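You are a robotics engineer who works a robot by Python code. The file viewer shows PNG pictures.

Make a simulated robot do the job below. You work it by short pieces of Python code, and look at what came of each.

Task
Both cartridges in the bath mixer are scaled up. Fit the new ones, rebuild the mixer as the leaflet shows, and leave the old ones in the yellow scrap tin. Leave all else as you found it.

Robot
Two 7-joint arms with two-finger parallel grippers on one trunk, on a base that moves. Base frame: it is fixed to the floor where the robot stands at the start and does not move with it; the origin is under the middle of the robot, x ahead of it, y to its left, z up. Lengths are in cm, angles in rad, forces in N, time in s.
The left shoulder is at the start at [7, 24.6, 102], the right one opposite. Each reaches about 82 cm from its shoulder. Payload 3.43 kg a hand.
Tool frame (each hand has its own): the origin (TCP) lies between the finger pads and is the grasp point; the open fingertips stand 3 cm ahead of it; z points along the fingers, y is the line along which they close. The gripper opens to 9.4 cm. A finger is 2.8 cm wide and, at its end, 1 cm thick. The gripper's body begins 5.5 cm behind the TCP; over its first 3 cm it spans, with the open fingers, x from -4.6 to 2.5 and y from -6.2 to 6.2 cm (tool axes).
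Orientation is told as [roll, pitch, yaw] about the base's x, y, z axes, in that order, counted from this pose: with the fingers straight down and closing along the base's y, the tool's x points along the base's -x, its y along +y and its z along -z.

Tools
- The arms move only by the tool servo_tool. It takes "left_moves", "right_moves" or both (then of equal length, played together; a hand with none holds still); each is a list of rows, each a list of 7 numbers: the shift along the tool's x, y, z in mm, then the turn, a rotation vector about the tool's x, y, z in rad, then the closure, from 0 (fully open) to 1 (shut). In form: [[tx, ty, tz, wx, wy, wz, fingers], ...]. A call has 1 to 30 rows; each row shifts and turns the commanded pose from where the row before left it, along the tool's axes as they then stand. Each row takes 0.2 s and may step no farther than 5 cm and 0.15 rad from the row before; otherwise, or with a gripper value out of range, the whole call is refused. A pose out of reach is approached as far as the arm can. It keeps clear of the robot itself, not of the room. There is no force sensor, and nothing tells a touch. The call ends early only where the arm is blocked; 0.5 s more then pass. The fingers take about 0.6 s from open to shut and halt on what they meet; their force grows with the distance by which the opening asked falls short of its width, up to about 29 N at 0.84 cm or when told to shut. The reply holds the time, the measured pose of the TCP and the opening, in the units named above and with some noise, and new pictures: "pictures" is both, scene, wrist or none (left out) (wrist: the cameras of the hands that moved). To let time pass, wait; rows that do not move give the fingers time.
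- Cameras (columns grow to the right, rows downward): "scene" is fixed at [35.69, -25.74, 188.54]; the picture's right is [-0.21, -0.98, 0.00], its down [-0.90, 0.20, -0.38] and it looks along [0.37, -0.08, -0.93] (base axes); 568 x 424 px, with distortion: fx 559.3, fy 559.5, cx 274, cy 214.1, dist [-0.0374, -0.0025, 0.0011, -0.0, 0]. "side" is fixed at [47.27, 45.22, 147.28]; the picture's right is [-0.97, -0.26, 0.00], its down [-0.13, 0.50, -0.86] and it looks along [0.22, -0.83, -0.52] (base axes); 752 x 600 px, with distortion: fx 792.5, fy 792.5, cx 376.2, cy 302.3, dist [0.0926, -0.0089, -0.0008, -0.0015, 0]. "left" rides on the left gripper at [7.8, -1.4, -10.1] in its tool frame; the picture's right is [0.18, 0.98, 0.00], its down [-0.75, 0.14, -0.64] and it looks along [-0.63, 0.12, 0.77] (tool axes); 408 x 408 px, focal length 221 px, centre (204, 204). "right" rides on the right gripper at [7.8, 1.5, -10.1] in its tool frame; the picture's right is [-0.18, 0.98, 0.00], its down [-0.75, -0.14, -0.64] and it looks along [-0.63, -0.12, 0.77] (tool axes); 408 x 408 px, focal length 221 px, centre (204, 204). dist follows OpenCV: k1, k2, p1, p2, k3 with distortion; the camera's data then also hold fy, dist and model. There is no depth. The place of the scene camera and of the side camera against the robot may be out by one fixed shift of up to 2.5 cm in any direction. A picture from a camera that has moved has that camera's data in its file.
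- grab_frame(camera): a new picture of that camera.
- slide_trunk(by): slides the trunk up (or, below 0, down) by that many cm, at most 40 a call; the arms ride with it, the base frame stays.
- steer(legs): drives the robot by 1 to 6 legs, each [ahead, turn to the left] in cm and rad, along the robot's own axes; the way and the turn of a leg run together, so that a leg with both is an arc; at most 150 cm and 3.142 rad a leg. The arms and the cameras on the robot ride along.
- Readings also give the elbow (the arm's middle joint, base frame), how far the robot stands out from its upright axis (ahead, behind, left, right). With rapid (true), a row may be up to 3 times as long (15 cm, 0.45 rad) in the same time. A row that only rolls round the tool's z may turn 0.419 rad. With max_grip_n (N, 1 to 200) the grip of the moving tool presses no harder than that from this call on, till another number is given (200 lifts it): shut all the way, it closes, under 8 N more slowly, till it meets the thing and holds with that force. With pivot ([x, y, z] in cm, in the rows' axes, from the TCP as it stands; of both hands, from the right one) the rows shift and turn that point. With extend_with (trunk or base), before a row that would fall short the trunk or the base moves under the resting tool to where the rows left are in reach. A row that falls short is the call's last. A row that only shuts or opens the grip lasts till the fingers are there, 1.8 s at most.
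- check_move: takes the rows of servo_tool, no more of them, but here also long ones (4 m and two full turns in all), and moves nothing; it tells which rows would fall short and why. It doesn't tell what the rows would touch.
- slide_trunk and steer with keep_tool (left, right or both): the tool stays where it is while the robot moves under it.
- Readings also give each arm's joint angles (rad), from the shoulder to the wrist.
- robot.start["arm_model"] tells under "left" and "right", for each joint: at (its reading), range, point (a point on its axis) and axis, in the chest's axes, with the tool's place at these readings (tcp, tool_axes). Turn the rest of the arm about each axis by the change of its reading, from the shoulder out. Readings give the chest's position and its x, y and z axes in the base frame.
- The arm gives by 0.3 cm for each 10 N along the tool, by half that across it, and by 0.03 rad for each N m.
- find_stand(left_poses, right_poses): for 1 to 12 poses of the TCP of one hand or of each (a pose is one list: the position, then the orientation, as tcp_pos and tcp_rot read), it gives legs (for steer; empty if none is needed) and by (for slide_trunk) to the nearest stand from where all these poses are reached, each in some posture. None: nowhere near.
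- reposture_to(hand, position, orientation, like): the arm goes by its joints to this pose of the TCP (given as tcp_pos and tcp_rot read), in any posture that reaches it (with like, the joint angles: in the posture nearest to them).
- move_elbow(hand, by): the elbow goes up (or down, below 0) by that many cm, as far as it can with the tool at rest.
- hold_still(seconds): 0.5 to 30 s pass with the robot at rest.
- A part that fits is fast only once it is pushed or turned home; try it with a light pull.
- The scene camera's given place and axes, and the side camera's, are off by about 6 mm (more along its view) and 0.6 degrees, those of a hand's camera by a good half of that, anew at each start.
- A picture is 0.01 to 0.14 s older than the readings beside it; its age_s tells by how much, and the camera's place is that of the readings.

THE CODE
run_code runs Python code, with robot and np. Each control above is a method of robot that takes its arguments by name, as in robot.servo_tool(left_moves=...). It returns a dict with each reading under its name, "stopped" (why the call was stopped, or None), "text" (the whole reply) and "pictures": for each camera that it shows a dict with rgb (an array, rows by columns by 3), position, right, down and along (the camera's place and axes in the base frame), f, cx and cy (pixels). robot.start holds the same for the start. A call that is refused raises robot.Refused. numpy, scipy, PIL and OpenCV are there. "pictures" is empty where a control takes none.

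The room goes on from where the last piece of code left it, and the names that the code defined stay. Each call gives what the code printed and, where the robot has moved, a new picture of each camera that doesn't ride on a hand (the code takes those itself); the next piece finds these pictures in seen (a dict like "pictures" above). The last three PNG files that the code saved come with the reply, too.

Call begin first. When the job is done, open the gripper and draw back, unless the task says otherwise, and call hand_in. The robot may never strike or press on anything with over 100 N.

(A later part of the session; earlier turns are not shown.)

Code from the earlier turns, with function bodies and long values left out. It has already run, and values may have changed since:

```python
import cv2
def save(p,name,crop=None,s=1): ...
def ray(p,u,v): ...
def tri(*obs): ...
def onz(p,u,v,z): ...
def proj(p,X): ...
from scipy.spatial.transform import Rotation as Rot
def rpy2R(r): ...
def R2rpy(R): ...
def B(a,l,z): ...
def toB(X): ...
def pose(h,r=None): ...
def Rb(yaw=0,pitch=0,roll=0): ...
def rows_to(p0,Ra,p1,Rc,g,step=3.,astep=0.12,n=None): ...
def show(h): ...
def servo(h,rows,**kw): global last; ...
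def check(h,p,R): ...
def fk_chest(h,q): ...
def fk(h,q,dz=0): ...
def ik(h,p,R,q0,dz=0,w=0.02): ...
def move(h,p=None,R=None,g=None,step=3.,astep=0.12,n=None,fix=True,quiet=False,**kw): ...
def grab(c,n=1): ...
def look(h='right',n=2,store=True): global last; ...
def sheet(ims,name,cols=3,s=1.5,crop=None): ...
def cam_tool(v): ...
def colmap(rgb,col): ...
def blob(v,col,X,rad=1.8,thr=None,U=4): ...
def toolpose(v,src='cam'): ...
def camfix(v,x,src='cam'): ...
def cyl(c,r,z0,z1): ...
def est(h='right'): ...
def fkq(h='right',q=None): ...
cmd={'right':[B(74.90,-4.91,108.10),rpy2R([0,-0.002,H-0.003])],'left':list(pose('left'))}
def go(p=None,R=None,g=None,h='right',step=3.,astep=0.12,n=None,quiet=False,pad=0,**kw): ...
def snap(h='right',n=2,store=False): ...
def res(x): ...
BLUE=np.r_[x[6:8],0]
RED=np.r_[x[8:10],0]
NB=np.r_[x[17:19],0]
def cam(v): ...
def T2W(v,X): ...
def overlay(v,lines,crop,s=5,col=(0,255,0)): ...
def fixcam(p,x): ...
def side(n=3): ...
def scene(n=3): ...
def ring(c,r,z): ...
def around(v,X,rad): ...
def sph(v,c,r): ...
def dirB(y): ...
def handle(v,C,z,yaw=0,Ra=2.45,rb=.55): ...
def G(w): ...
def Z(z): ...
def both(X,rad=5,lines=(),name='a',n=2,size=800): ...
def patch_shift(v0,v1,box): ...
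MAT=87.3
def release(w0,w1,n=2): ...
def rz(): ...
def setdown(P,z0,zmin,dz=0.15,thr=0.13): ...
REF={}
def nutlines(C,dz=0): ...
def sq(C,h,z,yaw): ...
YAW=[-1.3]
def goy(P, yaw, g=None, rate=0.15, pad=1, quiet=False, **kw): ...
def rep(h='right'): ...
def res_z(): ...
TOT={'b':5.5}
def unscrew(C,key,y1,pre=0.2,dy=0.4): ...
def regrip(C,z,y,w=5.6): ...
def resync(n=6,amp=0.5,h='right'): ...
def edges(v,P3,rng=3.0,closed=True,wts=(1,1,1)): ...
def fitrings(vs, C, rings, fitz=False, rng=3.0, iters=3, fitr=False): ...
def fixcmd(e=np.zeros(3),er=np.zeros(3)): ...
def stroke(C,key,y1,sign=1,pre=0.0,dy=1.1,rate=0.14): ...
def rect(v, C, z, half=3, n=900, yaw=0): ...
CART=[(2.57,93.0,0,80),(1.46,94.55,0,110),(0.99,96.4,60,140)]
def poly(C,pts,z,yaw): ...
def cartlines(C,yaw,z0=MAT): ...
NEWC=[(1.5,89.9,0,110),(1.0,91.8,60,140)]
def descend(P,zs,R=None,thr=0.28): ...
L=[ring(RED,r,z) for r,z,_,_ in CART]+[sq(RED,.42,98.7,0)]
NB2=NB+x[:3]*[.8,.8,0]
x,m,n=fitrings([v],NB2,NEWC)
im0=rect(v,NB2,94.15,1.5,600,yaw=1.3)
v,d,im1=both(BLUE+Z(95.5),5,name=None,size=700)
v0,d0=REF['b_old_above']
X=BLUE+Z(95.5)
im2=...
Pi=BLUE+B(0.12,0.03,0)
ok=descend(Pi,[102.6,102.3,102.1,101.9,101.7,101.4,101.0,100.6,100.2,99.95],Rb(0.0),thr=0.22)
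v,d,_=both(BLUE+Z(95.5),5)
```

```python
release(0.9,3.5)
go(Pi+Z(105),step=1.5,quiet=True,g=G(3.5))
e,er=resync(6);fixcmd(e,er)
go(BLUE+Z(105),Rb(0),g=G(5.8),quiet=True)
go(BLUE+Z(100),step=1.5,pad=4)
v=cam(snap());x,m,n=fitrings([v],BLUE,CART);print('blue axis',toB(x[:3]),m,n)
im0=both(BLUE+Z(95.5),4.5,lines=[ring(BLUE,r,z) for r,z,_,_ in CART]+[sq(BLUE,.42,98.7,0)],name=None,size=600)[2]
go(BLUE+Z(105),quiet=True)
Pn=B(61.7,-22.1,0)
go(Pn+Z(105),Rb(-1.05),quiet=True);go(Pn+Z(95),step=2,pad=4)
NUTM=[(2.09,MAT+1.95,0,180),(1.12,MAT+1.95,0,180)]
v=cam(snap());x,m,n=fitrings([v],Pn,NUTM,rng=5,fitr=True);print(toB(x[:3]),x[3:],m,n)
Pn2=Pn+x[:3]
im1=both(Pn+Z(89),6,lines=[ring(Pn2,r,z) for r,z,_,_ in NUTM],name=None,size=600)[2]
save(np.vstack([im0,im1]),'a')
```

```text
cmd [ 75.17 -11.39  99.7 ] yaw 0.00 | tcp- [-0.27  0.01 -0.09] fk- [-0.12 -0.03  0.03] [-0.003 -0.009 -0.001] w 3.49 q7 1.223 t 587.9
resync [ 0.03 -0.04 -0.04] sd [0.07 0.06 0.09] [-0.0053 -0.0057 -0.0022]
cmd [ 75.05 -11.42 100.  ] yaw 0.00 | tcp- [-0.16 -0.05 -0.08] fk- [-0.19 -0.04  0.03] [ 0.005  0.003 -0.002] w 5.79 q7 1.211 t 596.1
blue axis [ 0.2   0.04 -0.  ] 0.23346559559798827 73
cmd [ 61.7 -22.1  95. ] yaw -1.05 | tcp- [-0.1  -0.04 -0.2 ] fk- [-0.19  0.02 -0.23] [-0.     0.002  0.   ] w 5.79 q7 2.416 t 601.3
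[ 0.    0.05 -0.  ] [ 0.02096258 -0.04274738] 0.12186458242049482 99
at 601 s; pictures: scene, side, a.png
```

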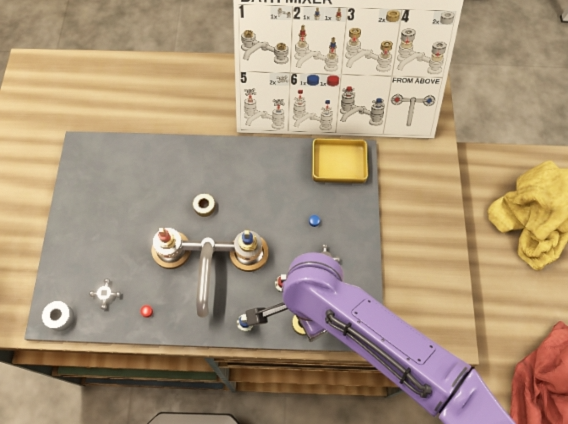

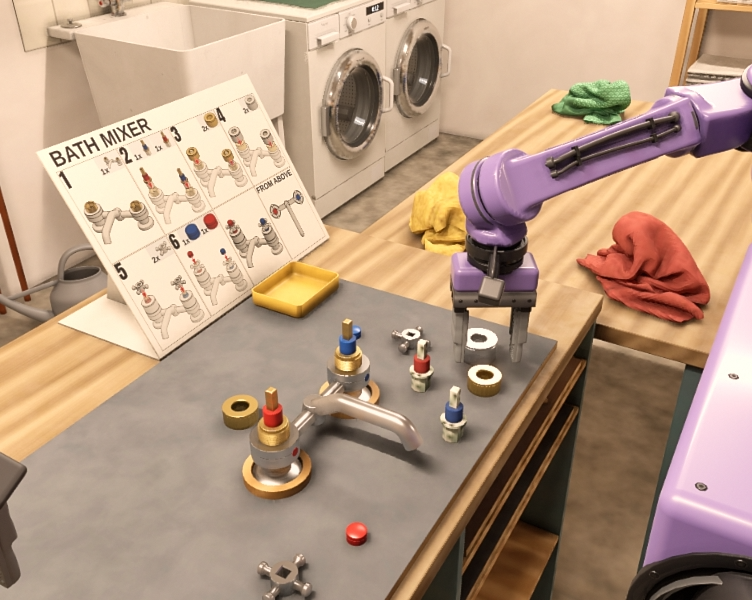

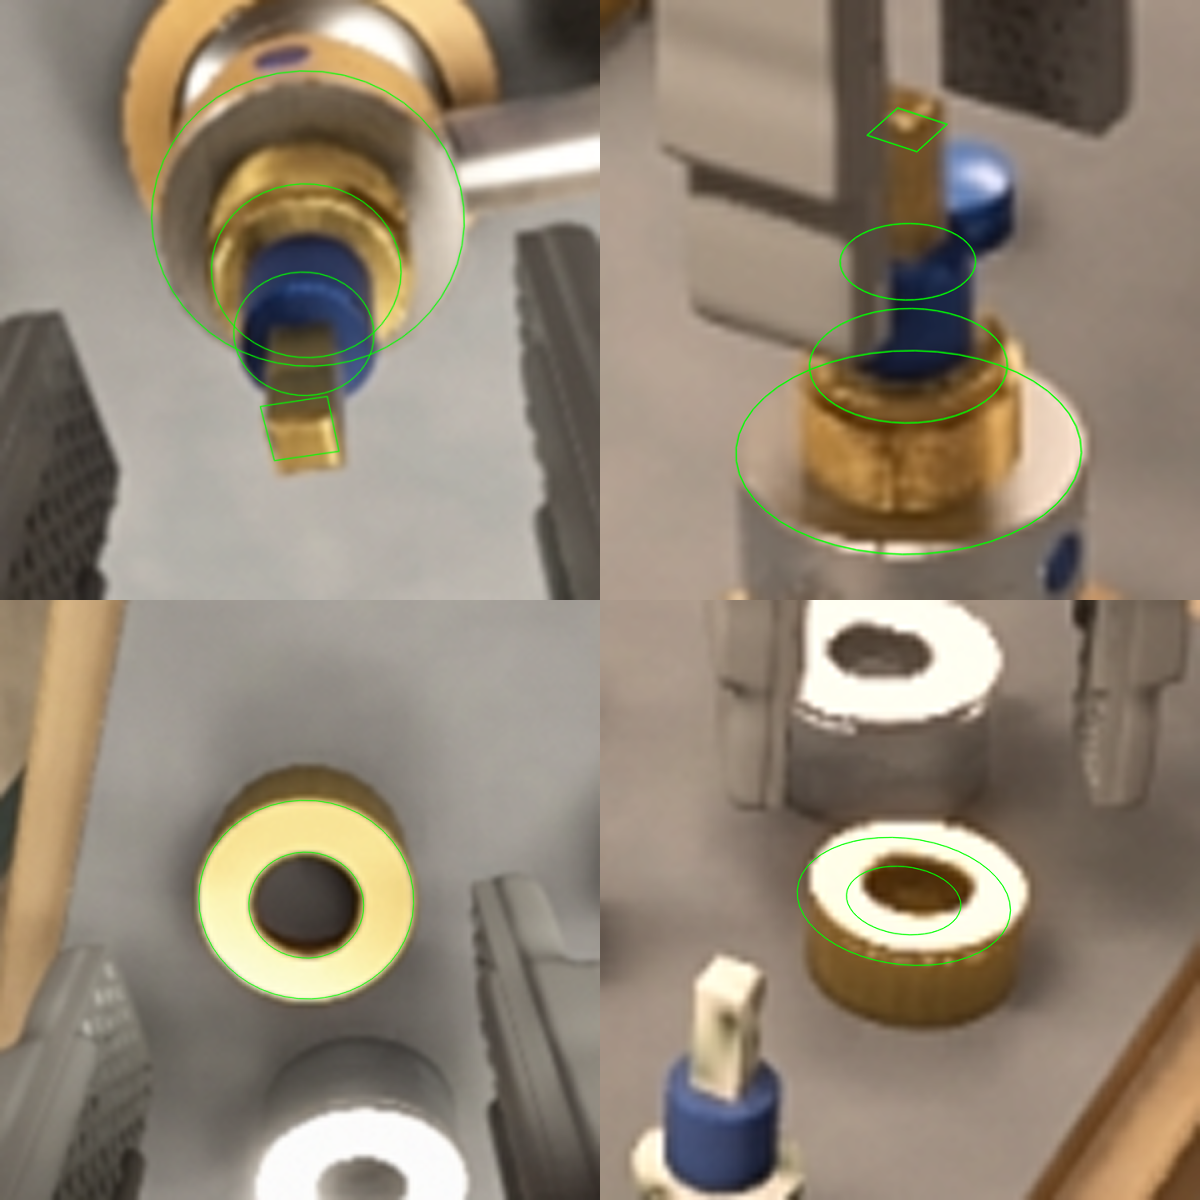

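```python
fixcmd(B(-0.13,-0.02,-0.1))
Pn2=Pn2+B(-0.12,-0.0,0)
go(Pn2+Z(90.65),step=1,pad=4)
NUTM=[(2.1,MAT+1.95,0,180),(1.09,MAT+1.95,0,180)]
v=cam(snap());x,m,n=fitrings([v],Pn2,NUTM);print(toB(x[:3]),m,n)
go(Pn2+x[:3]+Z(90.65),pad=2)
go(g=1,pad=2,max_grip_n=12);go(g=1,pad=1,max_grip_n=200)
go(cmd['right'][0]+Z(1),step=.5,quiet=True);go(Pn2+Z(105),step=2,pad=1)
YAW[0]=-1.05
go(BLUE+Z(105),quiet=True);goy(BLUE+Z(105),3.65,rate=0.3,pad=2)
go(BLUE+Z(102.6),step=1,pad=4)
def held(v,rings,fitz=False,rng=3):
    # rings: (r, distance below the TCP, a0, a1)
    C=v['tp']*[1,1,0];x,m,n=fitrings([v],C,[(r,v['tp'][2]-dz,a0,a1) for r,dz,a0,a1 in rings],fitz=fitz,rng=rng);return C+x[:3],m,n
def toT(v,e): return (v['tR'].T@e).round(2)
v=cam(snap());NUTH=[(2.1,1.4,0,180),(1.09,1.4,0,180)]
Ch,m,n=held(v,NUTH);x,m2,n2=fitrings([v],BLUE,[(2.57,93,0,85),(1.65,94.3,0,60)]);print(toT(v,Ch-BLUE),m,n,toT(v,x[:3]),m2,n2)
z=v['tp'][2]
v,d,_=both(BLUE+Z(97),5,lines=[ring(Ch,2.1,z-1.4),ring(BLUE+x[:3],2.57,93)])
```

```text
cmd [ 61.58 -22.05  90.65] yaw -1.05 | tcp- [0.01 0.06 0.23] fk- [-0.05  0.05  0.19] [-0.     0.002 -0.002] w 5.79 q7 2.391 t 603.2
[-0.01  0.12 -0.  ] 0.321881095877687 99
cmd [ 61.57 -21.93  90.65] yaw -1.05 | tcp- [0.01 0.13 0.18] fk- [-0.07  0.06  0.11] [-0.     0.002  0.   ] w 5.79 q7 2.391 t 603.9
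cmd [ 61.57 -21.93  90.65] yaw -1.05 | tcp- [0.02 0.12 0.15] fk- [-0.04  0.02  0.06] [-0.     0.002 -0.002] w 4.17 q7 2.391 t 605.7
cmd [ 61.57 -21.93  90.65] yaw -1.05 | tcp- [0.02 0.12 0.15] fk- [-0.04  0.02  0.06] [-0.     0.002  0.   ] w 4.14 q7 2.391 t 606.2
cmd [ 61.58 -22.05 105.  ] yaw -1.05 | tcp- [ 0.11 -0.14  0.17] fk- [ 0.   -0.11  0.23] [-0.     0.002 -0.002] w 4.14 q7 2.536 t 609.4
cmd [ 75.05 -11.42 105.  ] yaw -2.63 | tcp- [ 0.16 -0.08  0.09] fk- [ 0.01 -0.08  0.16] [-0.001  0.002 -0.002] w 4.14 q7 -1.735 t 615.1
cmd [ 75.05 -11.42 102.6 ] yaw -2.63 | tcp- [ 0.14 -0.03  0.15] fk- [0.12 0.   0.22] [-0.001  0.002 -0.004] w 4.14 q7 -1.754 t 616.5
[-0.    0.07  0.  ] 0.44589333385375607 73 [-0.02 -0.03  0.  ] 0.19667641864651628 38
at 617 s; pictures: scene, side, a.png
```

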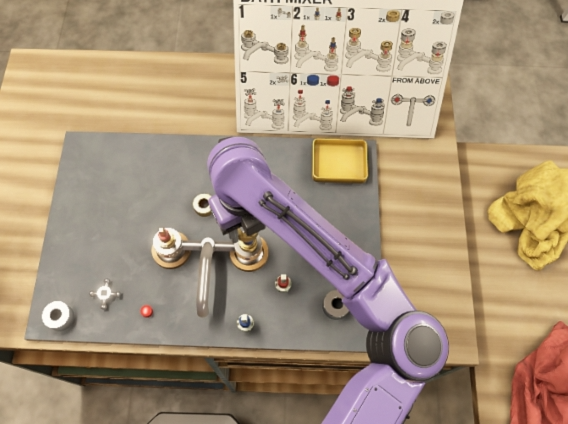

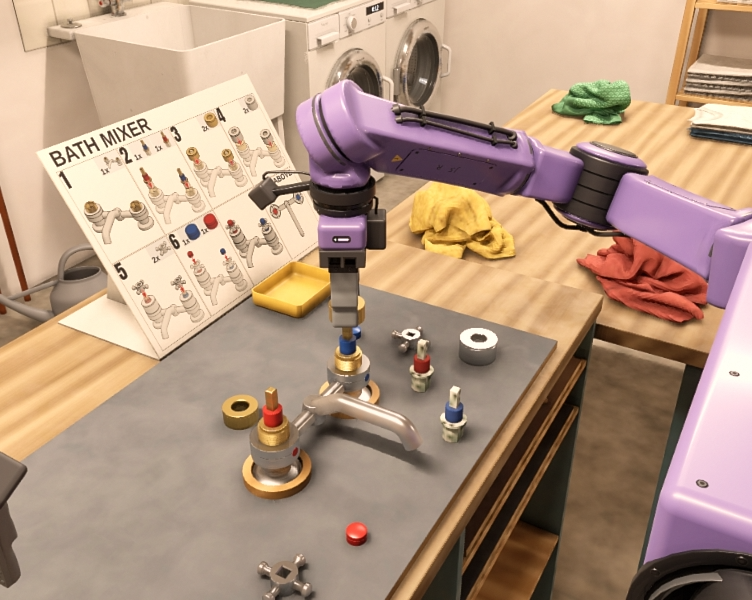

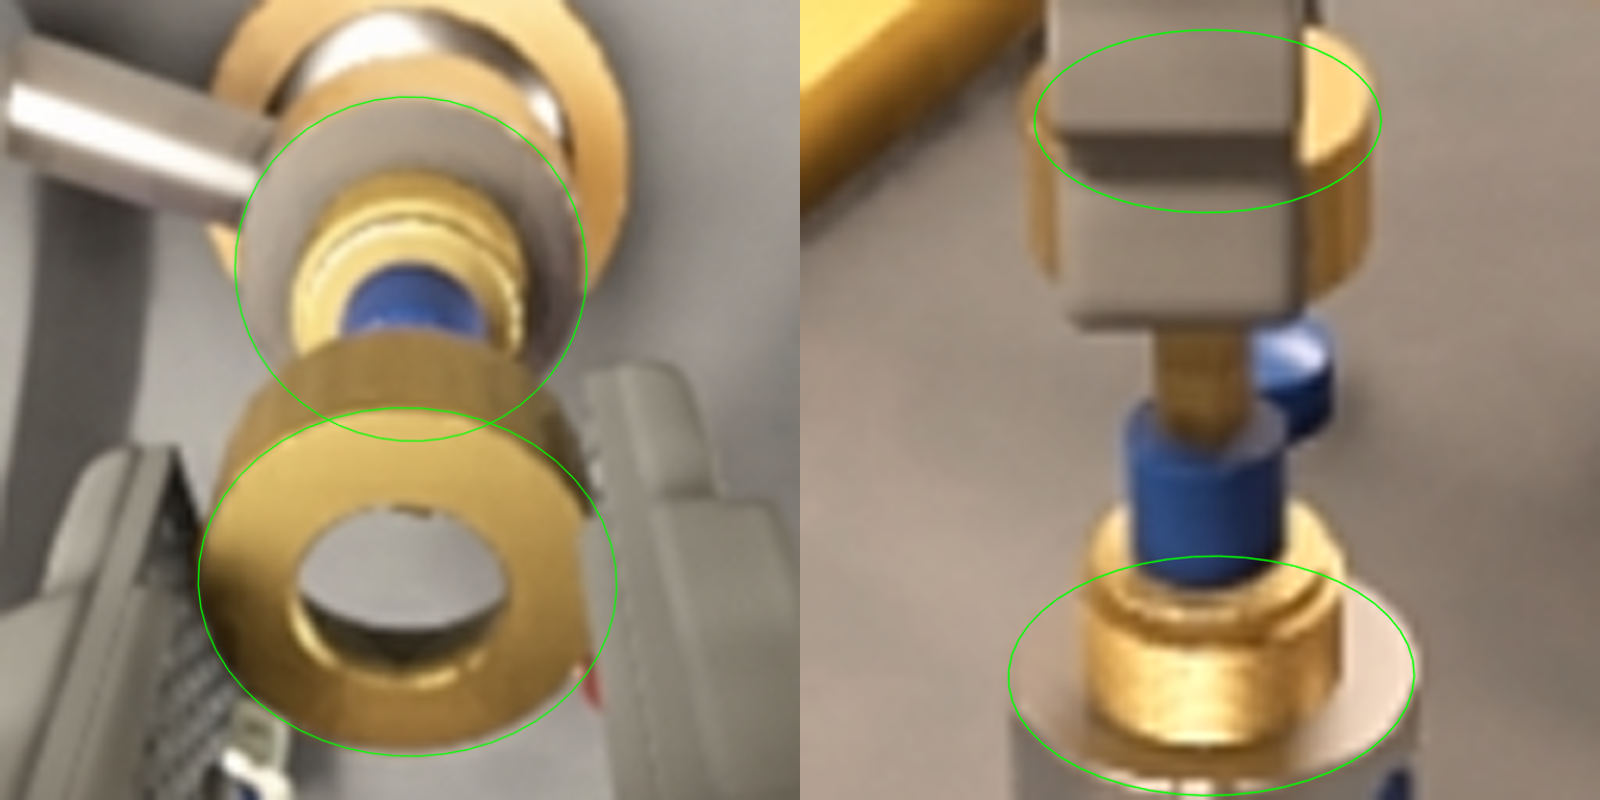

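```python
fixcmd(B(0.12,0.03,0.15))
Pi=BLUE.copy()
descend(Pi,[101.5,100.5,99.5,98.5])
last=robot.hold_still(seconds=0.5)
v=cam(snap());NUTH=[(2.1,1.42,0,60),(2.1,1.42,125,180),(1.09,1.42,0,180)]
z=v['tp'][2]
v,d,_=both(BLUE+Z(96),4.5,lines=[ring(BLUE,2.1,z-1.42),ring(BLUE,2.57,93)])
```

```text
101.50:-0.09(-0.06,-0.11) 100.50:0.02(-0.14,-0.06) 99.50:-0.10(-0.04,-0.05) 98.50:0.02(-0.28,-0.20)
at 620 s; pictures: scene, side, a.png
```

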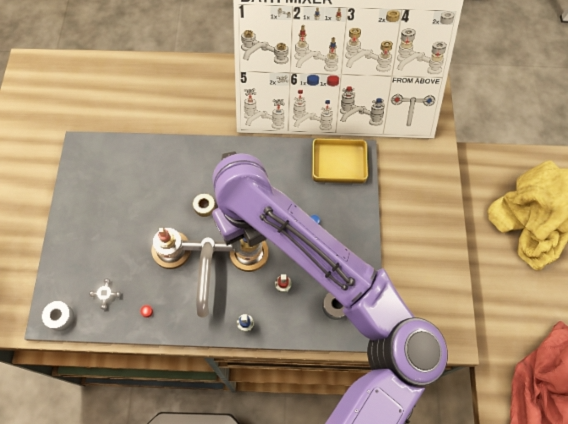

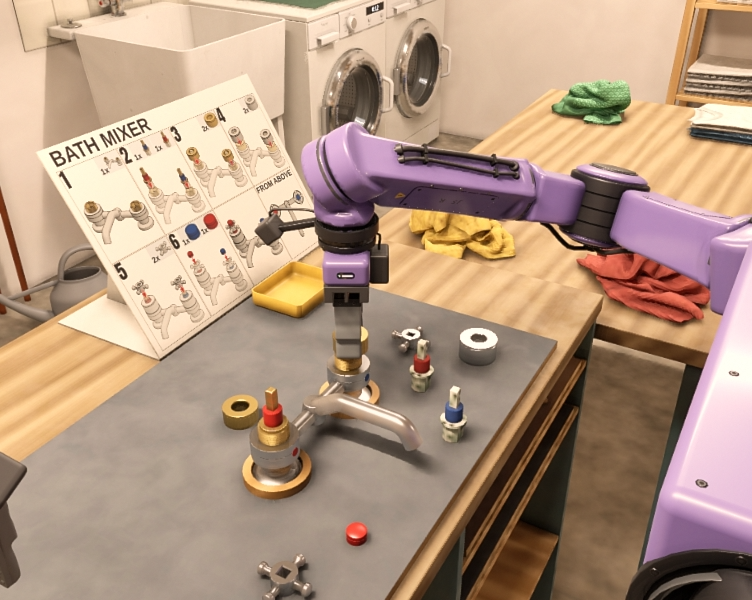

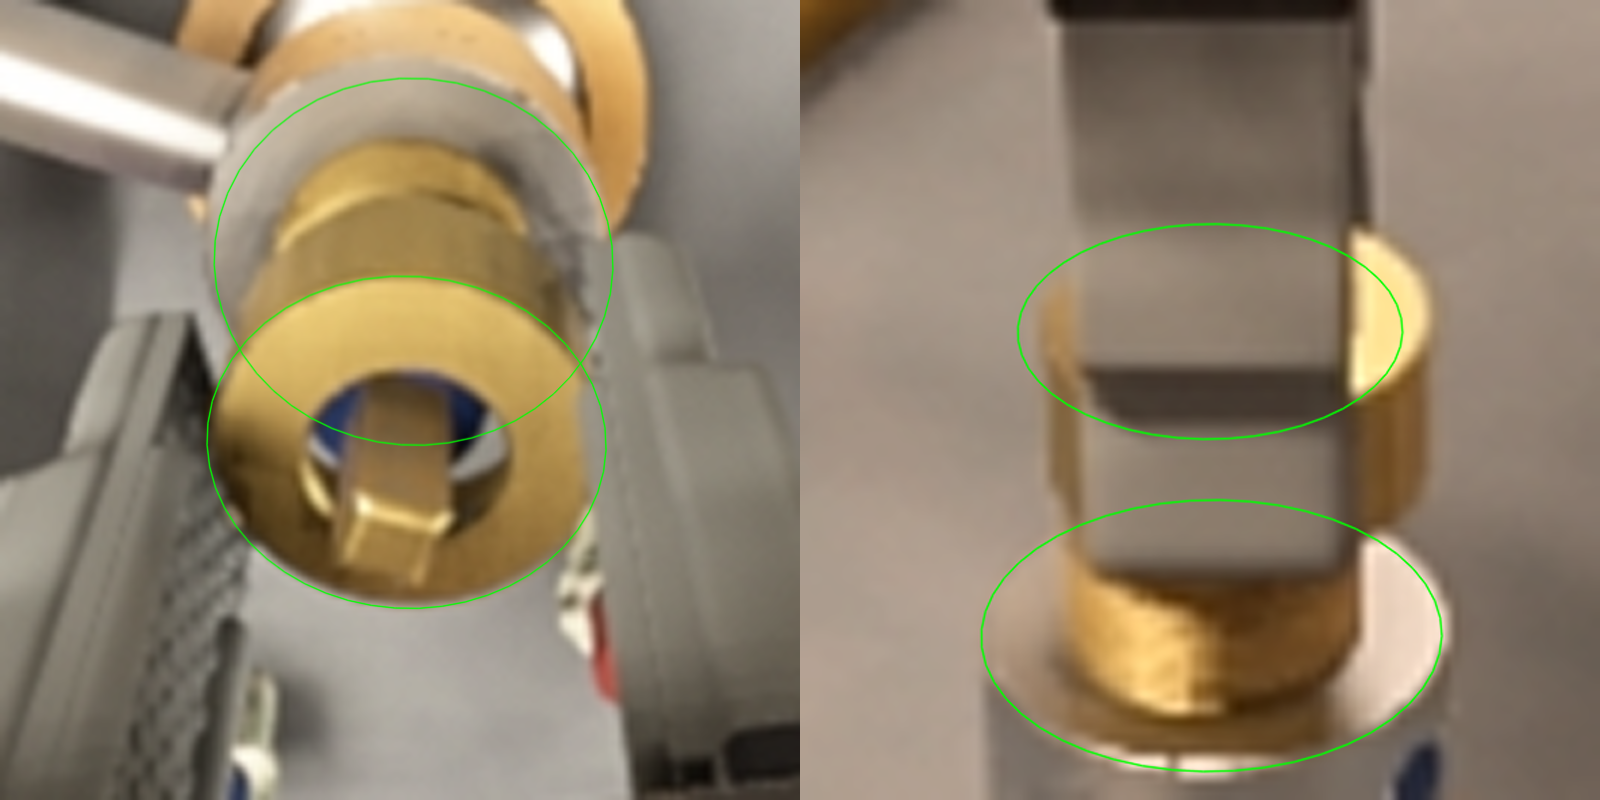

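```python
BODY=[(2.57,93,0,80)]
def misalign(C,heldr,targ=BODY):
    v=cam(snap(n=3))
    Ch,m,n=held(v,heldr);x,m2,n2=fitrings([v],C,targ,rng=4.5)
    e=(C+x[:3]-Ch)*[1,1,0]
    print('  target-held B',toB(e),'tool',toT(v,e),'held',toT(v,(Ch-v['tp'])*[1,1,0]),round(m,2),n,round(m2,2),n2,'tcp-',toB(pose('right')[0]-cmd['right'][0]))
    return e
for i in range(4):
    e=misalign(BLUE,NUTH)
    if np.linalg.norm(e)<0.05: break
    go(cmd['right'][0]+0.8*e,pad=4,quiet=True)
z=cmd['right'][0][2]
v,d,_=both(BLUE+Z(96),4.5,lines=[ring(BLUE,2.1,z-1.42),ring(BLUE,2.57,93)]);rep()
```

```text
target-held B [0.23 0.19 0.  ] tool [ 0.29 -0.06  0.  ] held [-0.03  0.    0.  ] 0.3 70 0.34 21 tcp- [-0.28 -0.2   0.  ]
  target-held B [ 0.05 -0.02  0.  ] tool [0.03 0.04 0.  ] held [-0.03  0.03  0.  ] 0.35 77 0.26 22 tcp- [-0.1   0.04 -0.02]
cmd [ 75.24 -11.27  98.5 ] yaw -2.63 | tcp- [-0.1   0.04 -0.02] fk- [-0.16 -0.11  0.03] [-0.001  0.002 -0.004] w 4.14 q7 -1.819 t 621.1
at 621 s; pictures: scene, side, a.png
```

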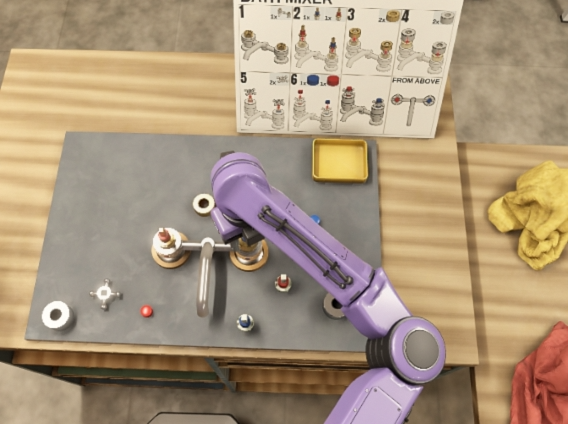

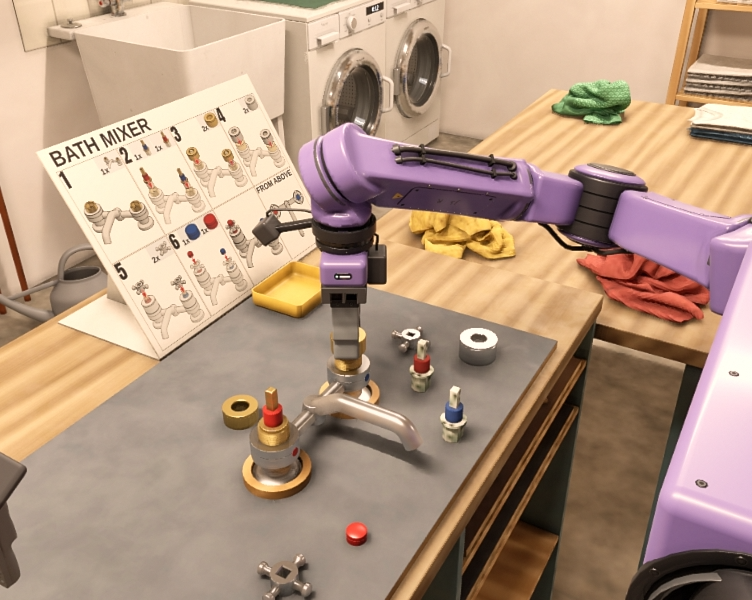

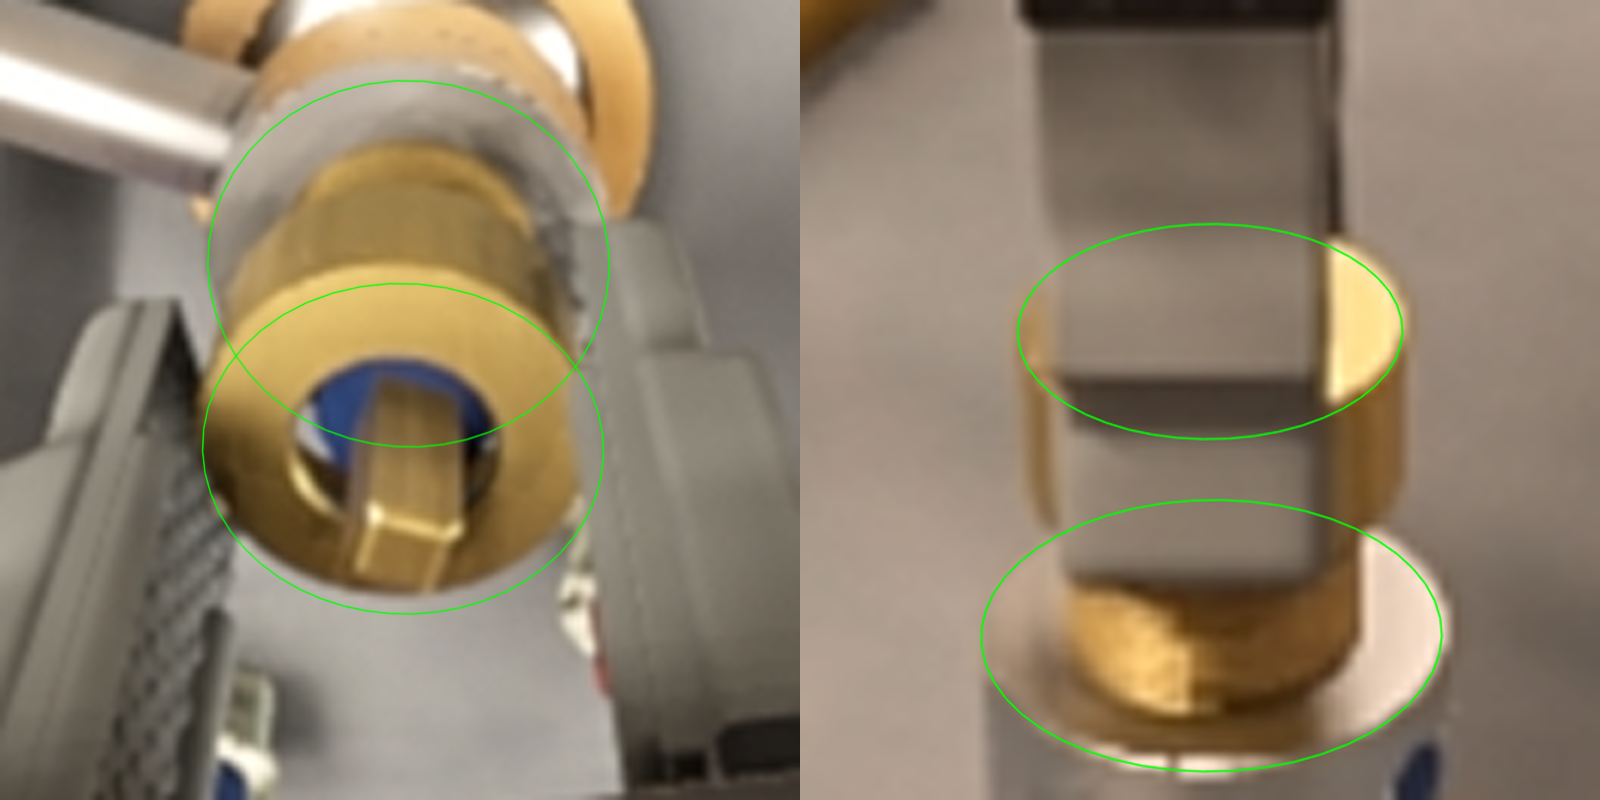

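```python
go(cmd['right'][0]+cmd['right'][1][:,1]*0.06,pad=3,quiet=True)
for z in(98.2,97.9,97.6,97.3,97.0,96.8):
    ok=descend(cmd['right'][0],[z],thr=0.2)
    e=misalign(BLUE,NUTH)
    if not ok: break
    if np.linalg.norm(e)>0.08: go(cmd['right'][0]+0.6*e,pad=3,quiet=True)
z=cmd['right'][0][2]
v,d,_=both(BLUE+Z(95),4.5);rep()
```

```text
98.20:-0.03(-0.19,0.12)
  target-held B [ 0.03 -0.04  0.  ] tool [0.01 0.05 0.  ] held [-0.03  0.    0.  ] 0.2 68 0.27 22 tcp- [-0.19  0.12 -0.08]
97.90:0.09(-0.09,0.14)
  target-held B [-0.02 -0.05  0.  ] tool [-0.05  0.03  0.  ] held [-0.03  0.    0.  ] 0.2 69 0.31 22 tcp- [-0.09  0.14  0.11]
97.60:-0.11(-0.05,0.06)
  target-held B [-0.07  0.01  0.  ] tool [-0.05 -0.04  0.  ] held [-0.03  0.    0.  ] 0.28 70 0.21 23 tcp- [-0.05  0.06 -0.12]
97.30:-0.14(-0.21,0.10)
  target-held B [-0.   -0.02  0.  ] tool [-0.01  0.02  0.  ] held [-0.03  0.    0.  ] 0.22 65 0.16 23 tcp- [-0.21  0.1  -0.12]
97.00:-0.04(-0.11,0.12)
  target-held B [-0.05 -0.01  0.  ] tool [-0.05 -0.02  0.  ] held [-0.03 -0.    0.  ] 0.22 63 0.2 21 tcp- [-0.11  0.12  0.01]
96.80:0.12(-0.11,0.12)
  target-held B [0.02 0.01 0.  ] tool [ 0.02 -0.    0.  ] held [-0.03 -0.    0.  ] 0.21 62 0.09 20 tcp- [-0.11  0.12  0.21]
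cmd [ 75.26 -11.32  96.8 ] yaw -2.63 | tcp- [-0.11  0.12  0.21] fk- [-0.1  -0.11  0.02] [-0.002  0.001 -0.002] w 4.14 q7 -1.834 t 626.4
at 626 s; pictures: scene, side, a.png
```

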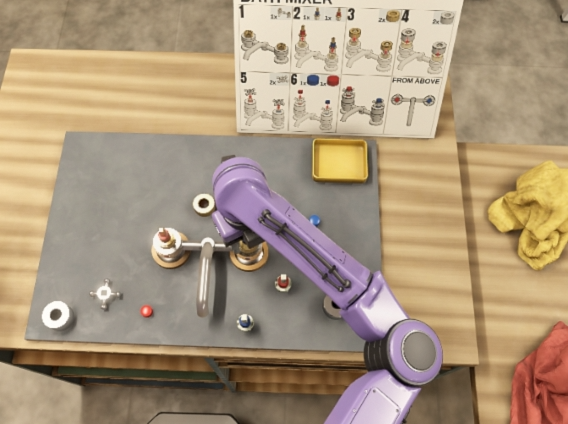

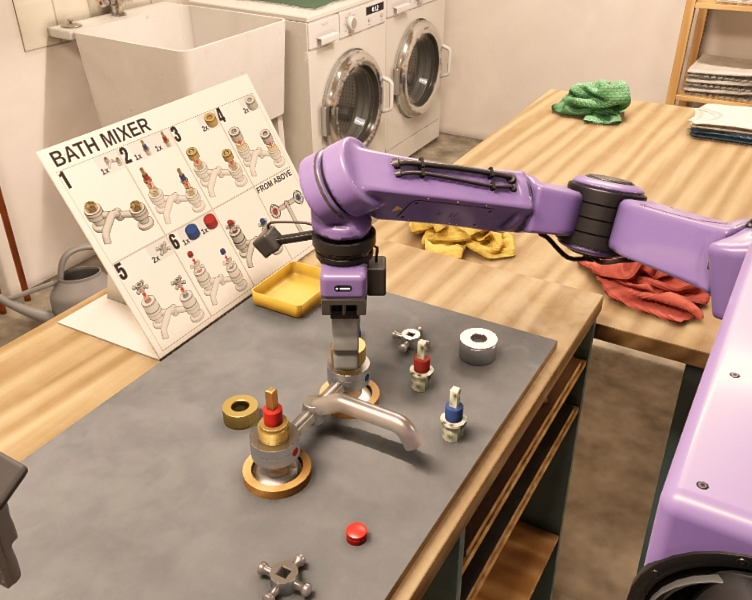

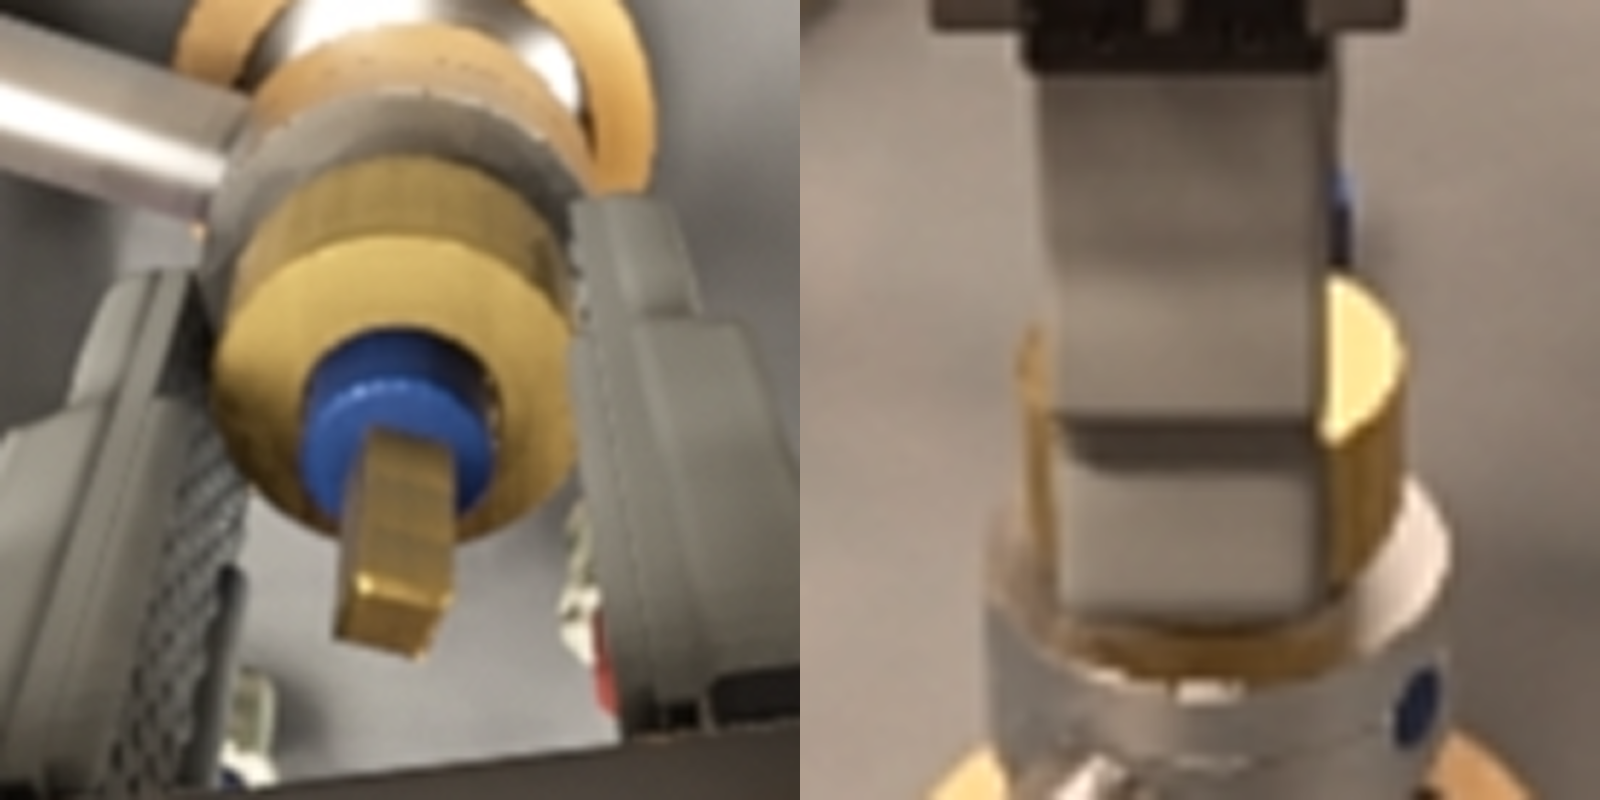

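```python
Pc=cmd['right'][0]*[1,1,0]-B(0.05,0.03,0)
go(Pc+Z(96.72),pad=2)
TOT['b']=0
stroke(Pc,'b',-1.3,dy=0.55,rate=0.11)
zz=cmd['right'][0][2];d0=side(2)
go(Pc+Z(zz+0.55),pad=3);d1=side(2);print('shift',patch_shift(d0,d1,(315,262,385,320)))
go(Pc+Z(zz+0.2),pad=1)
v,d,_=both(BLUE+Z(95),4.5)
```

```text
cmd [ 75.21 -11.35  96.72] yaw -2.63 | tcp- [-0.07  0.15  0.3 ] fk- [-0.07 -0.04  0.19] [-0.001  0.    -0.004] w 4.14 q7 -1.834 t 627.1
tot -0.55 yaw 3.10 z 96.99 [-0.06 -0.05  0.28] [0.003 0.    0.006] 4.14 -1.36
tot -1.10 yaw 2.55 z 96.98 [-0.08 -0.09  0.29] [ 0.001 -0.     0.006] 4.14 -0.857
tot -1.65 yaw 2.00 z 96.92 [-0.16 -0.16  0.24] [0.002 0.    0.003] 4.14 -0.353
tot -2.20 yaw 1.45 z 96.91 [-0.22 -0.16  0.24] [ 0.002 -0.002  0.007] 4.14 0.157
tot -2.75 yaw 0.90 z 96.89 [-0.2  -0.13  0.24] [-0.001  0.003  0.004] 4.14 0.667
tot -3.30 yaw 0.35 z 96.87 [-0.23 -0.08  0.23] [0.002 0.003 0.003] 4.14 1.168
tot -3.85 yaw -0.20 z 96.89 [-0.21  0.09  0.26] [0.003 0.003 0.005] 4.14 1.681
tot -4.40 yaw -0.75 z 96.88 [-0.19  0.14  0.27] [0.003 0.001 0.004] 4.14 2.189
tot -4.95 yaw -1.30 z 96.89 [-0.13  0.1   0.29] [ 0.006 -0.001  0.008] 4.14 2.681
cmd [ 75.21 -11.35  97.15] yaw -1.30 | tcp- [-0.12  0.09 -0.25] fk- [-0.22 -0.08 -0.25] [0.006 0.003 0.006] w 4.14 q7 2.693 t 641.2
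shift [-0.16 -0.12]
cmd [ 75.21 -11.35  96.8 ] yaw -1.30 | tcp- [-0.12  0.09  0.09] fk- [-0.21 -0.06  0.02] [0.006 0.001 0.006] w 4.14 q7 2.69 t 641.8
at 642 s; pictures: scene, side, a.png
```

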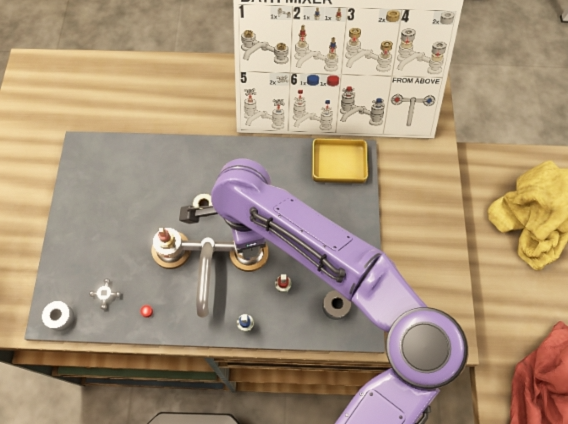

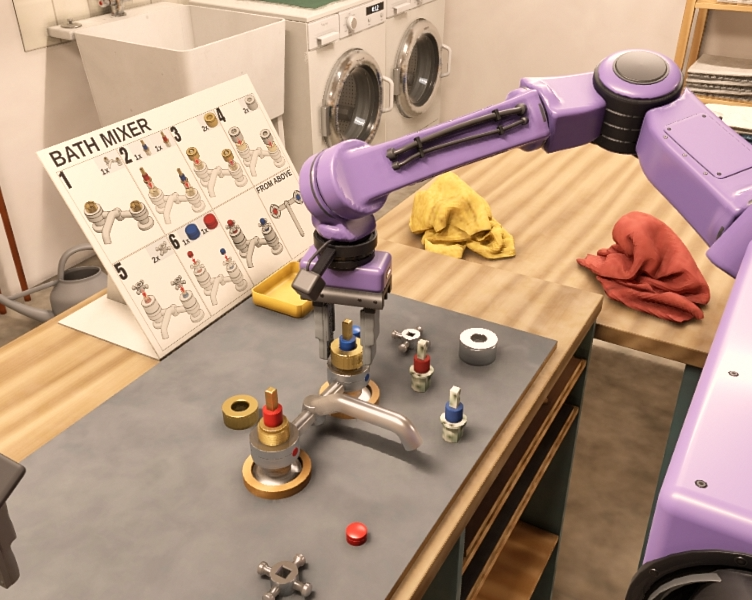

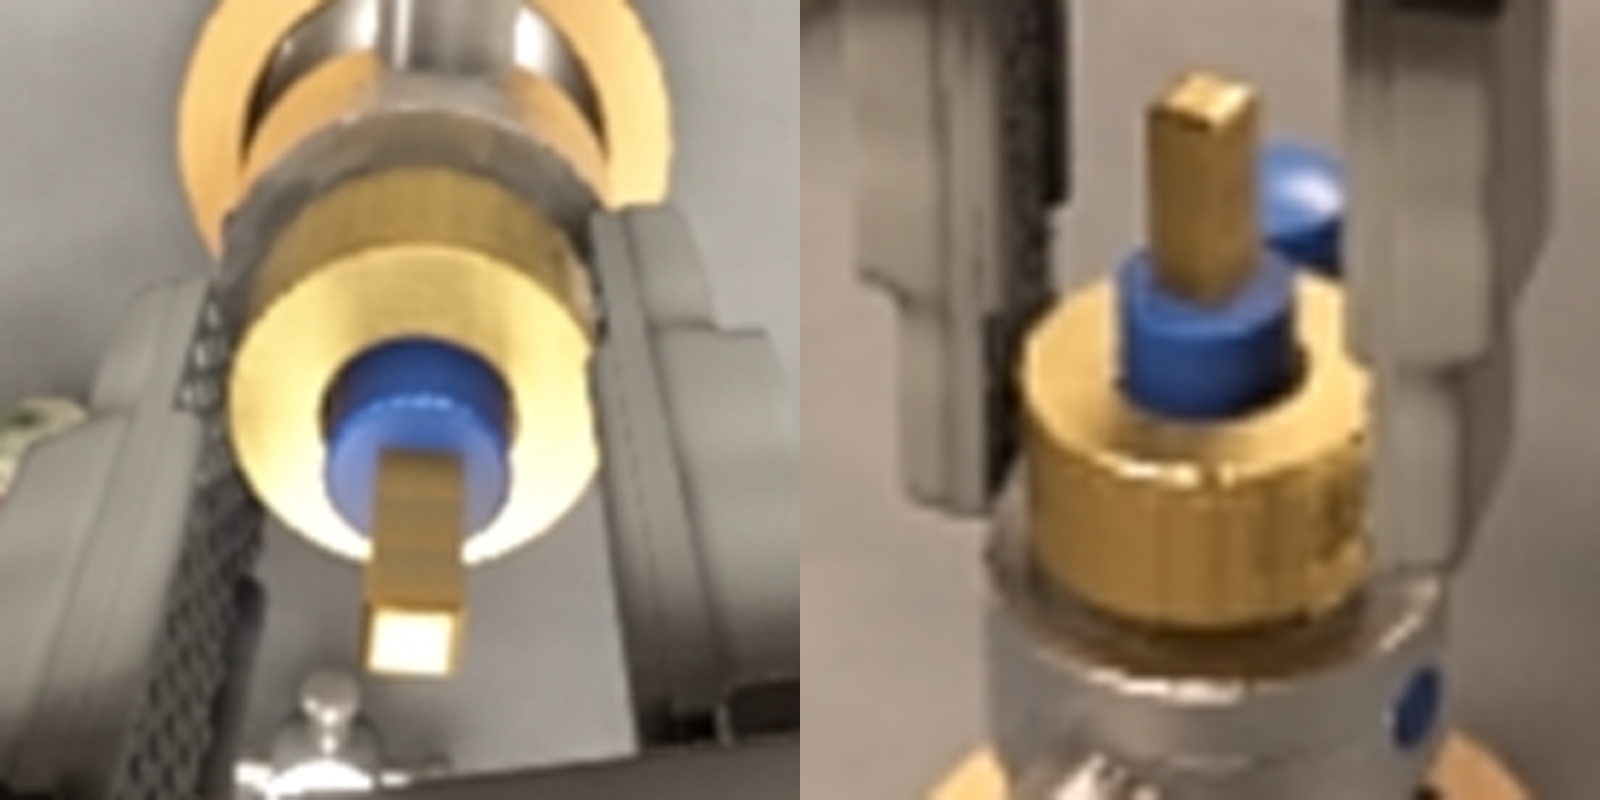

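```python
def regrip2(C,P,z,y,key,w=5.6):
    go(P*[1,1,0]+Z(cmd['right'][0][2]),g=G(w),pad=1,quiet=True)
    goy(P*[1,1,0]+Z(z),y,rate=0.3,pad=4,quiet=True)
    zt=95.0+max(0,18.85+TOT[key])*0.15/6.283
    for i in range(2):
        v=cam(snap());x,m,n=fitrings([v],C,[(2.57,93,0,60),(2.09,zt,0,140)],rng=4)
        e=(C+x[:3]-cmd['right'][0])*[1,1,0];print('  centre',toB(e),round(m,2),n,'tcp-',toB(pose('right')[0]-cmd['right'][0]))
        if np.linalg.norm(e)<0.06: break
        go(cmd['right'][0]+0.8*e,pad=3,quiet=True)
    go(g=1,pad=2)
    return cmd['right'][0]*[1,1,0]
for k in(1,2):
    Pc=regrip2(BLUE,Pc,96.85-0.1*k,4.2,'b');stroke(Pc,'b',-1.3)
v,d,_=both(BLUE+Z(95),4.5)
```

```text
centre [-0.06  0.09 -0.  ] 0.23 45 tcp- [-0.06  0.07  0.26]
  centre [ 0.01  0.07 -0.  ] 0.38 52 tcp- [-0.17 -0.01  0.15]
cmd [ 75.17 -11.22  96.75] yaw -2.08 | tcp- [ 0.02 -0.    0.15] fk- [-0.12 -0.09  0.2 ] [0.007 0.004 0.   ] w 4.07 q7 -2.363 t 650.0
tot -6.05 yaw 3.10 z 96.91 [ 0.2  -0.14  0.19] [ 0.004 -0.001  0.001] 4.07 -1.396
tot -7.15 yaw 2.00 z 96.79 [ 0.01 -0.23  0.09] [ 0.    -0.001  0.004] 4.06 -0.386
tot -8.25 yaw 0.90 z 96.85 [-0.17 -0.12  0.18] [-0.004  0.006  0.006] 4.05 0.63
tot -9.35 yaw -0.20 z 96.76 [-0.18 -0.16  0.12] [0.006 0.007 0.003] 4.05 1.653
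tot -10.45 yaw -1.30 z 96.82 [-0.2   0.03  0.2 ] [0.002 0.005 0.002] 4.04 2.644
  centre [ 0.03  0.02 -0.  ] 0.53 51 tcp- [-0.08 -0.09  0.25]
cmd [ 75.17 -11.22  96.65] yaw -2.08 | tcp- [-0.04 -0.12  0.26] fk- [-0.09 -0.04  0.22] [0.001 0.003 0.004] w 4.16 q7 -2.375 t 666.8
tot -11.55 yaw 3.10 z 96.92 [ 0.08 -0.22  0.3 ] [0.004 0.004 0.002] 4.16 -1.395
tot -12.65 yaw 2.00 z 96.91 [-0.05 -0.27  0.31] [ 0.004 -0.002  0.001] 4.16 -0.384
tot -13.75 yaw 0.90 z 96.84 [-0.13 -0.2   0.27] [-0.002  0.003 -0.001] 4.12 0.646
tot -14.85 yaw -0.20 z 96.79 [-0.17 -0.    0.25] [0.004 0.005 0.005] 4.12 1.646
tot -15.95 yaw -1.30 z 96.77 [-0.11 -0.16  0.25] [ 0.004 -0.001  0.004] 4.12 2.648
at 678 s; pictures: scene, side, a.png
```

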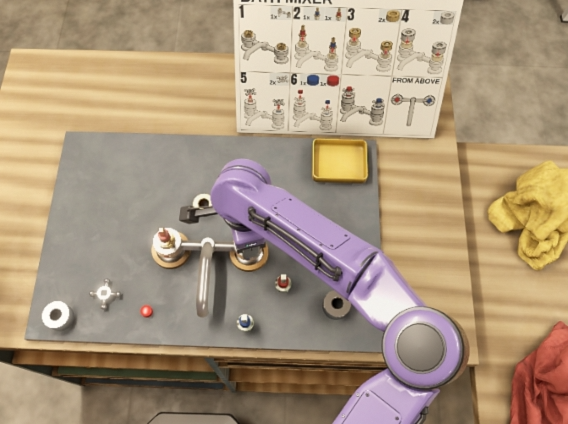

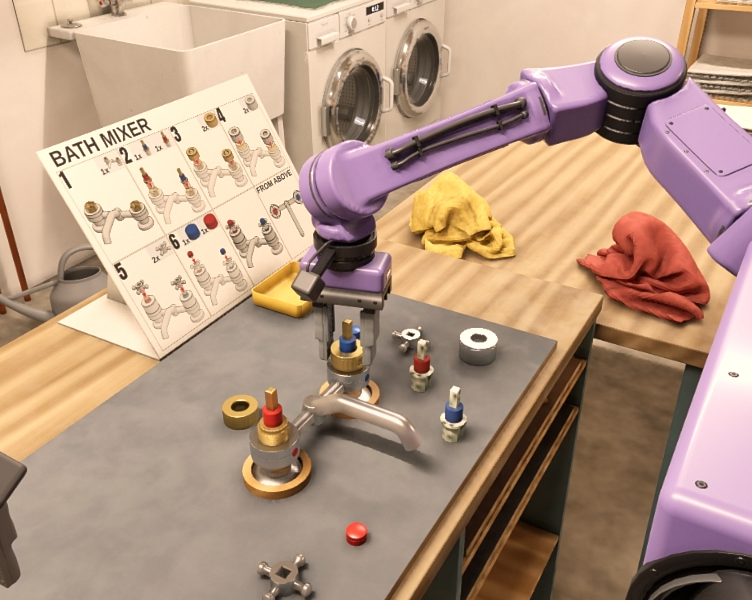

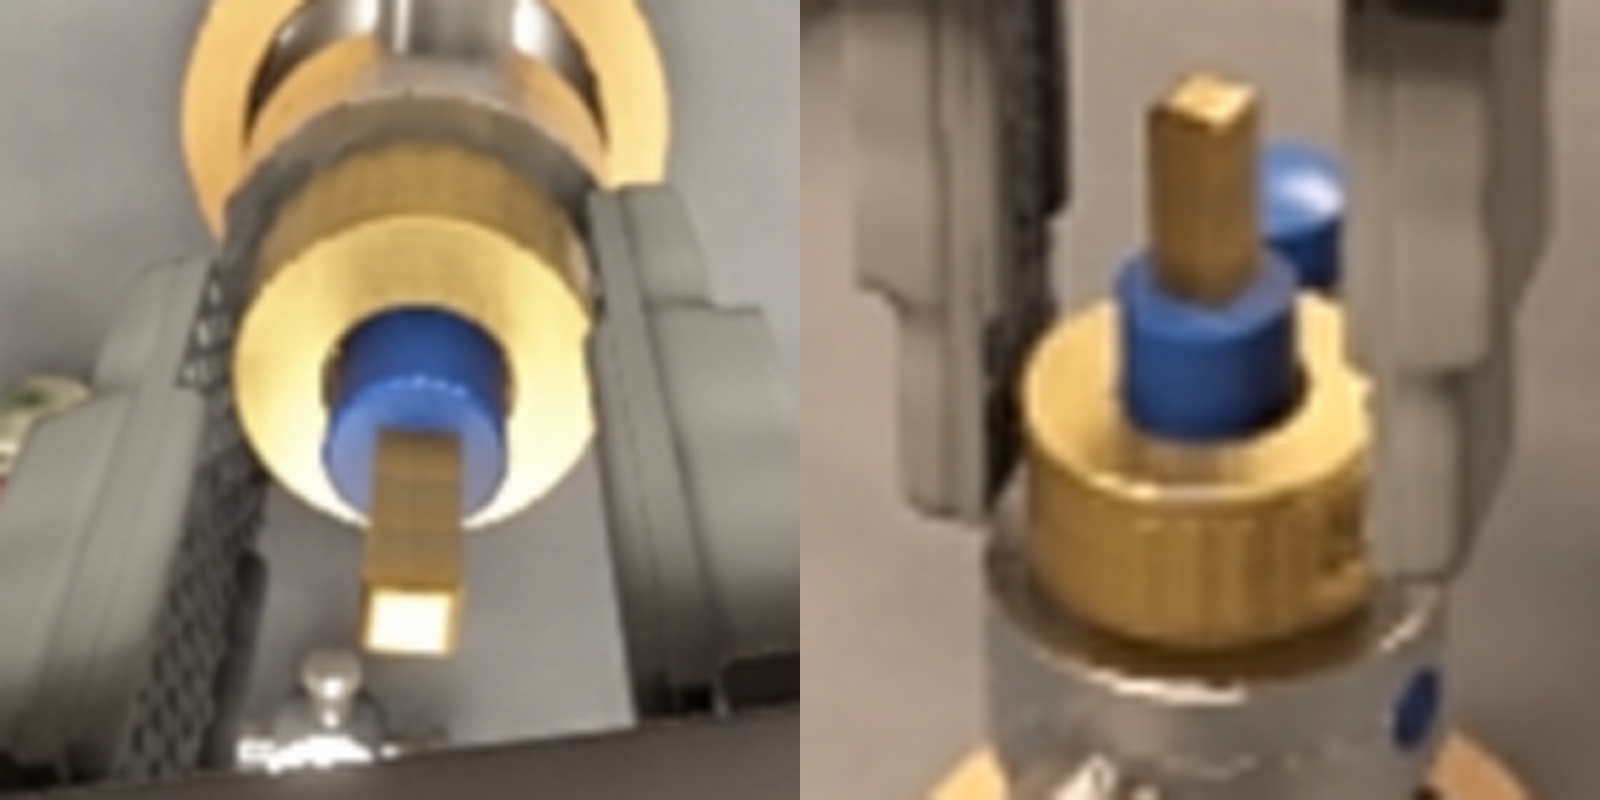

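```python
def tighten(P,key,ymin=-1.3,lagmax=0.018):
    z0=cmd['right'][0][2];y0=YAW[0];base=[]
    while YAW[0]>ymin:
        dy=0.4 if TOT[key]>-17.6 else 0.08
        y=YAW[0]-dy;TOT[key]-=dy
        goy(P+Z(z0+(y-y0)*0.15/6.283),y,rate=0.1,pad=2,quiet=True)
        pm,Rm=pose('right');e=Rot.from_matrix(Rm@cmd['right'][1].T).as_rotvec()
        print('tot %.2f lag %.3f w %.2f z %.2f'%(TOT[key],e[2],last['right_gripper_width'],pm[2]),last['stopped'] or '')
        if len(base)<4: base.append(e[2])
        elif e[2]-np.mean(base)>lagmax or TOT[key]<-19.6: break
fixcmd(Z(0.2))
Pc=regrip2(BLUE,Pc,96.6,3.0,'b')
tighten(Pc,'b')
v,d,_=both(BLUE+Z(95),4.5)
```

```text
centre [-0.01 -0.22 -0.  ] 0.34 46 tcp- [-0.01  0.01  0.15]
  centre [-0.01  0.01 -0.  ] 0.48 47 tcp- [0.04 0.07 0.13]
cmd [ 75.16 -11.4   96.6 ] yaw 3.00 | tcp- [0.04 0.05 0.12] fk- [-0.09 -0.04  0.14] [ 0.004  0.004 -0.   ] w 4.1 q7 -1.307 t 684.8
tot -16.35 lag -0.002 w 4.10 z 96.71 
tot -16.75 lag 0.006 w 4.10 z 96.73 
tot -17.15 lag 0.001 w 4.10 z 96.73 
tot -17.55 lag -0.001 w 4.10 z 96.74 
tot -17.95 lag 0.004 w 4.10 z 96.73 
tot -18.03 lag 0.006 w 4.10 z 96.73 
tot -18.11 lag 0.002 w 4.10 z 96.73 
tot -18.19 lag 0.003 w 4.10 z 96.73 
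tot -18.27 lag 0.003 w 4.10 z 96.72 
tot -18.35 lag 0.001 w 4.10 z 96.72 
tot -18.43 lag 0.004 w 4.10 z 96.72 
tot -18.51 lag 0.005 w 4.10 z 96.63 
tot -18.59 lag 0.004 w 4.10 z 96.63 
tot -18.67 lag 0.010 w 4.10 z 96.62 
tot -18.75 lag 0.004 w 4.10 z 96.62 
tot -18.83 lag 0.008 w 4.10 z 96.62 
tot -18.91 lag 0.009 w 4.10 z 96.62 
tot -18.99 lag 0.010 w 4.10 z 96.62 
tot -19.07 lag 0.010 w 4.10 z 96.62 
tot -19.15 lag 0.011 w 4.10 z 96.62 
tot -19.23 lag 0.011 w 4.10 z 96.62 
tot -19.31 lag 0.009 w 4.10 z 96.62 
tot -19.39 lag 0.010 w 4.10 z 96.62 
tot -19.47 lag 0.010 w 4.10 z 96.61 
tot -19.55 lag 0.016 w 4.10 z 96.62 
tot -19.63 lag 0.015 w 4.10 z 96.62
at 706 s; pictures: scene, side, a.png
```

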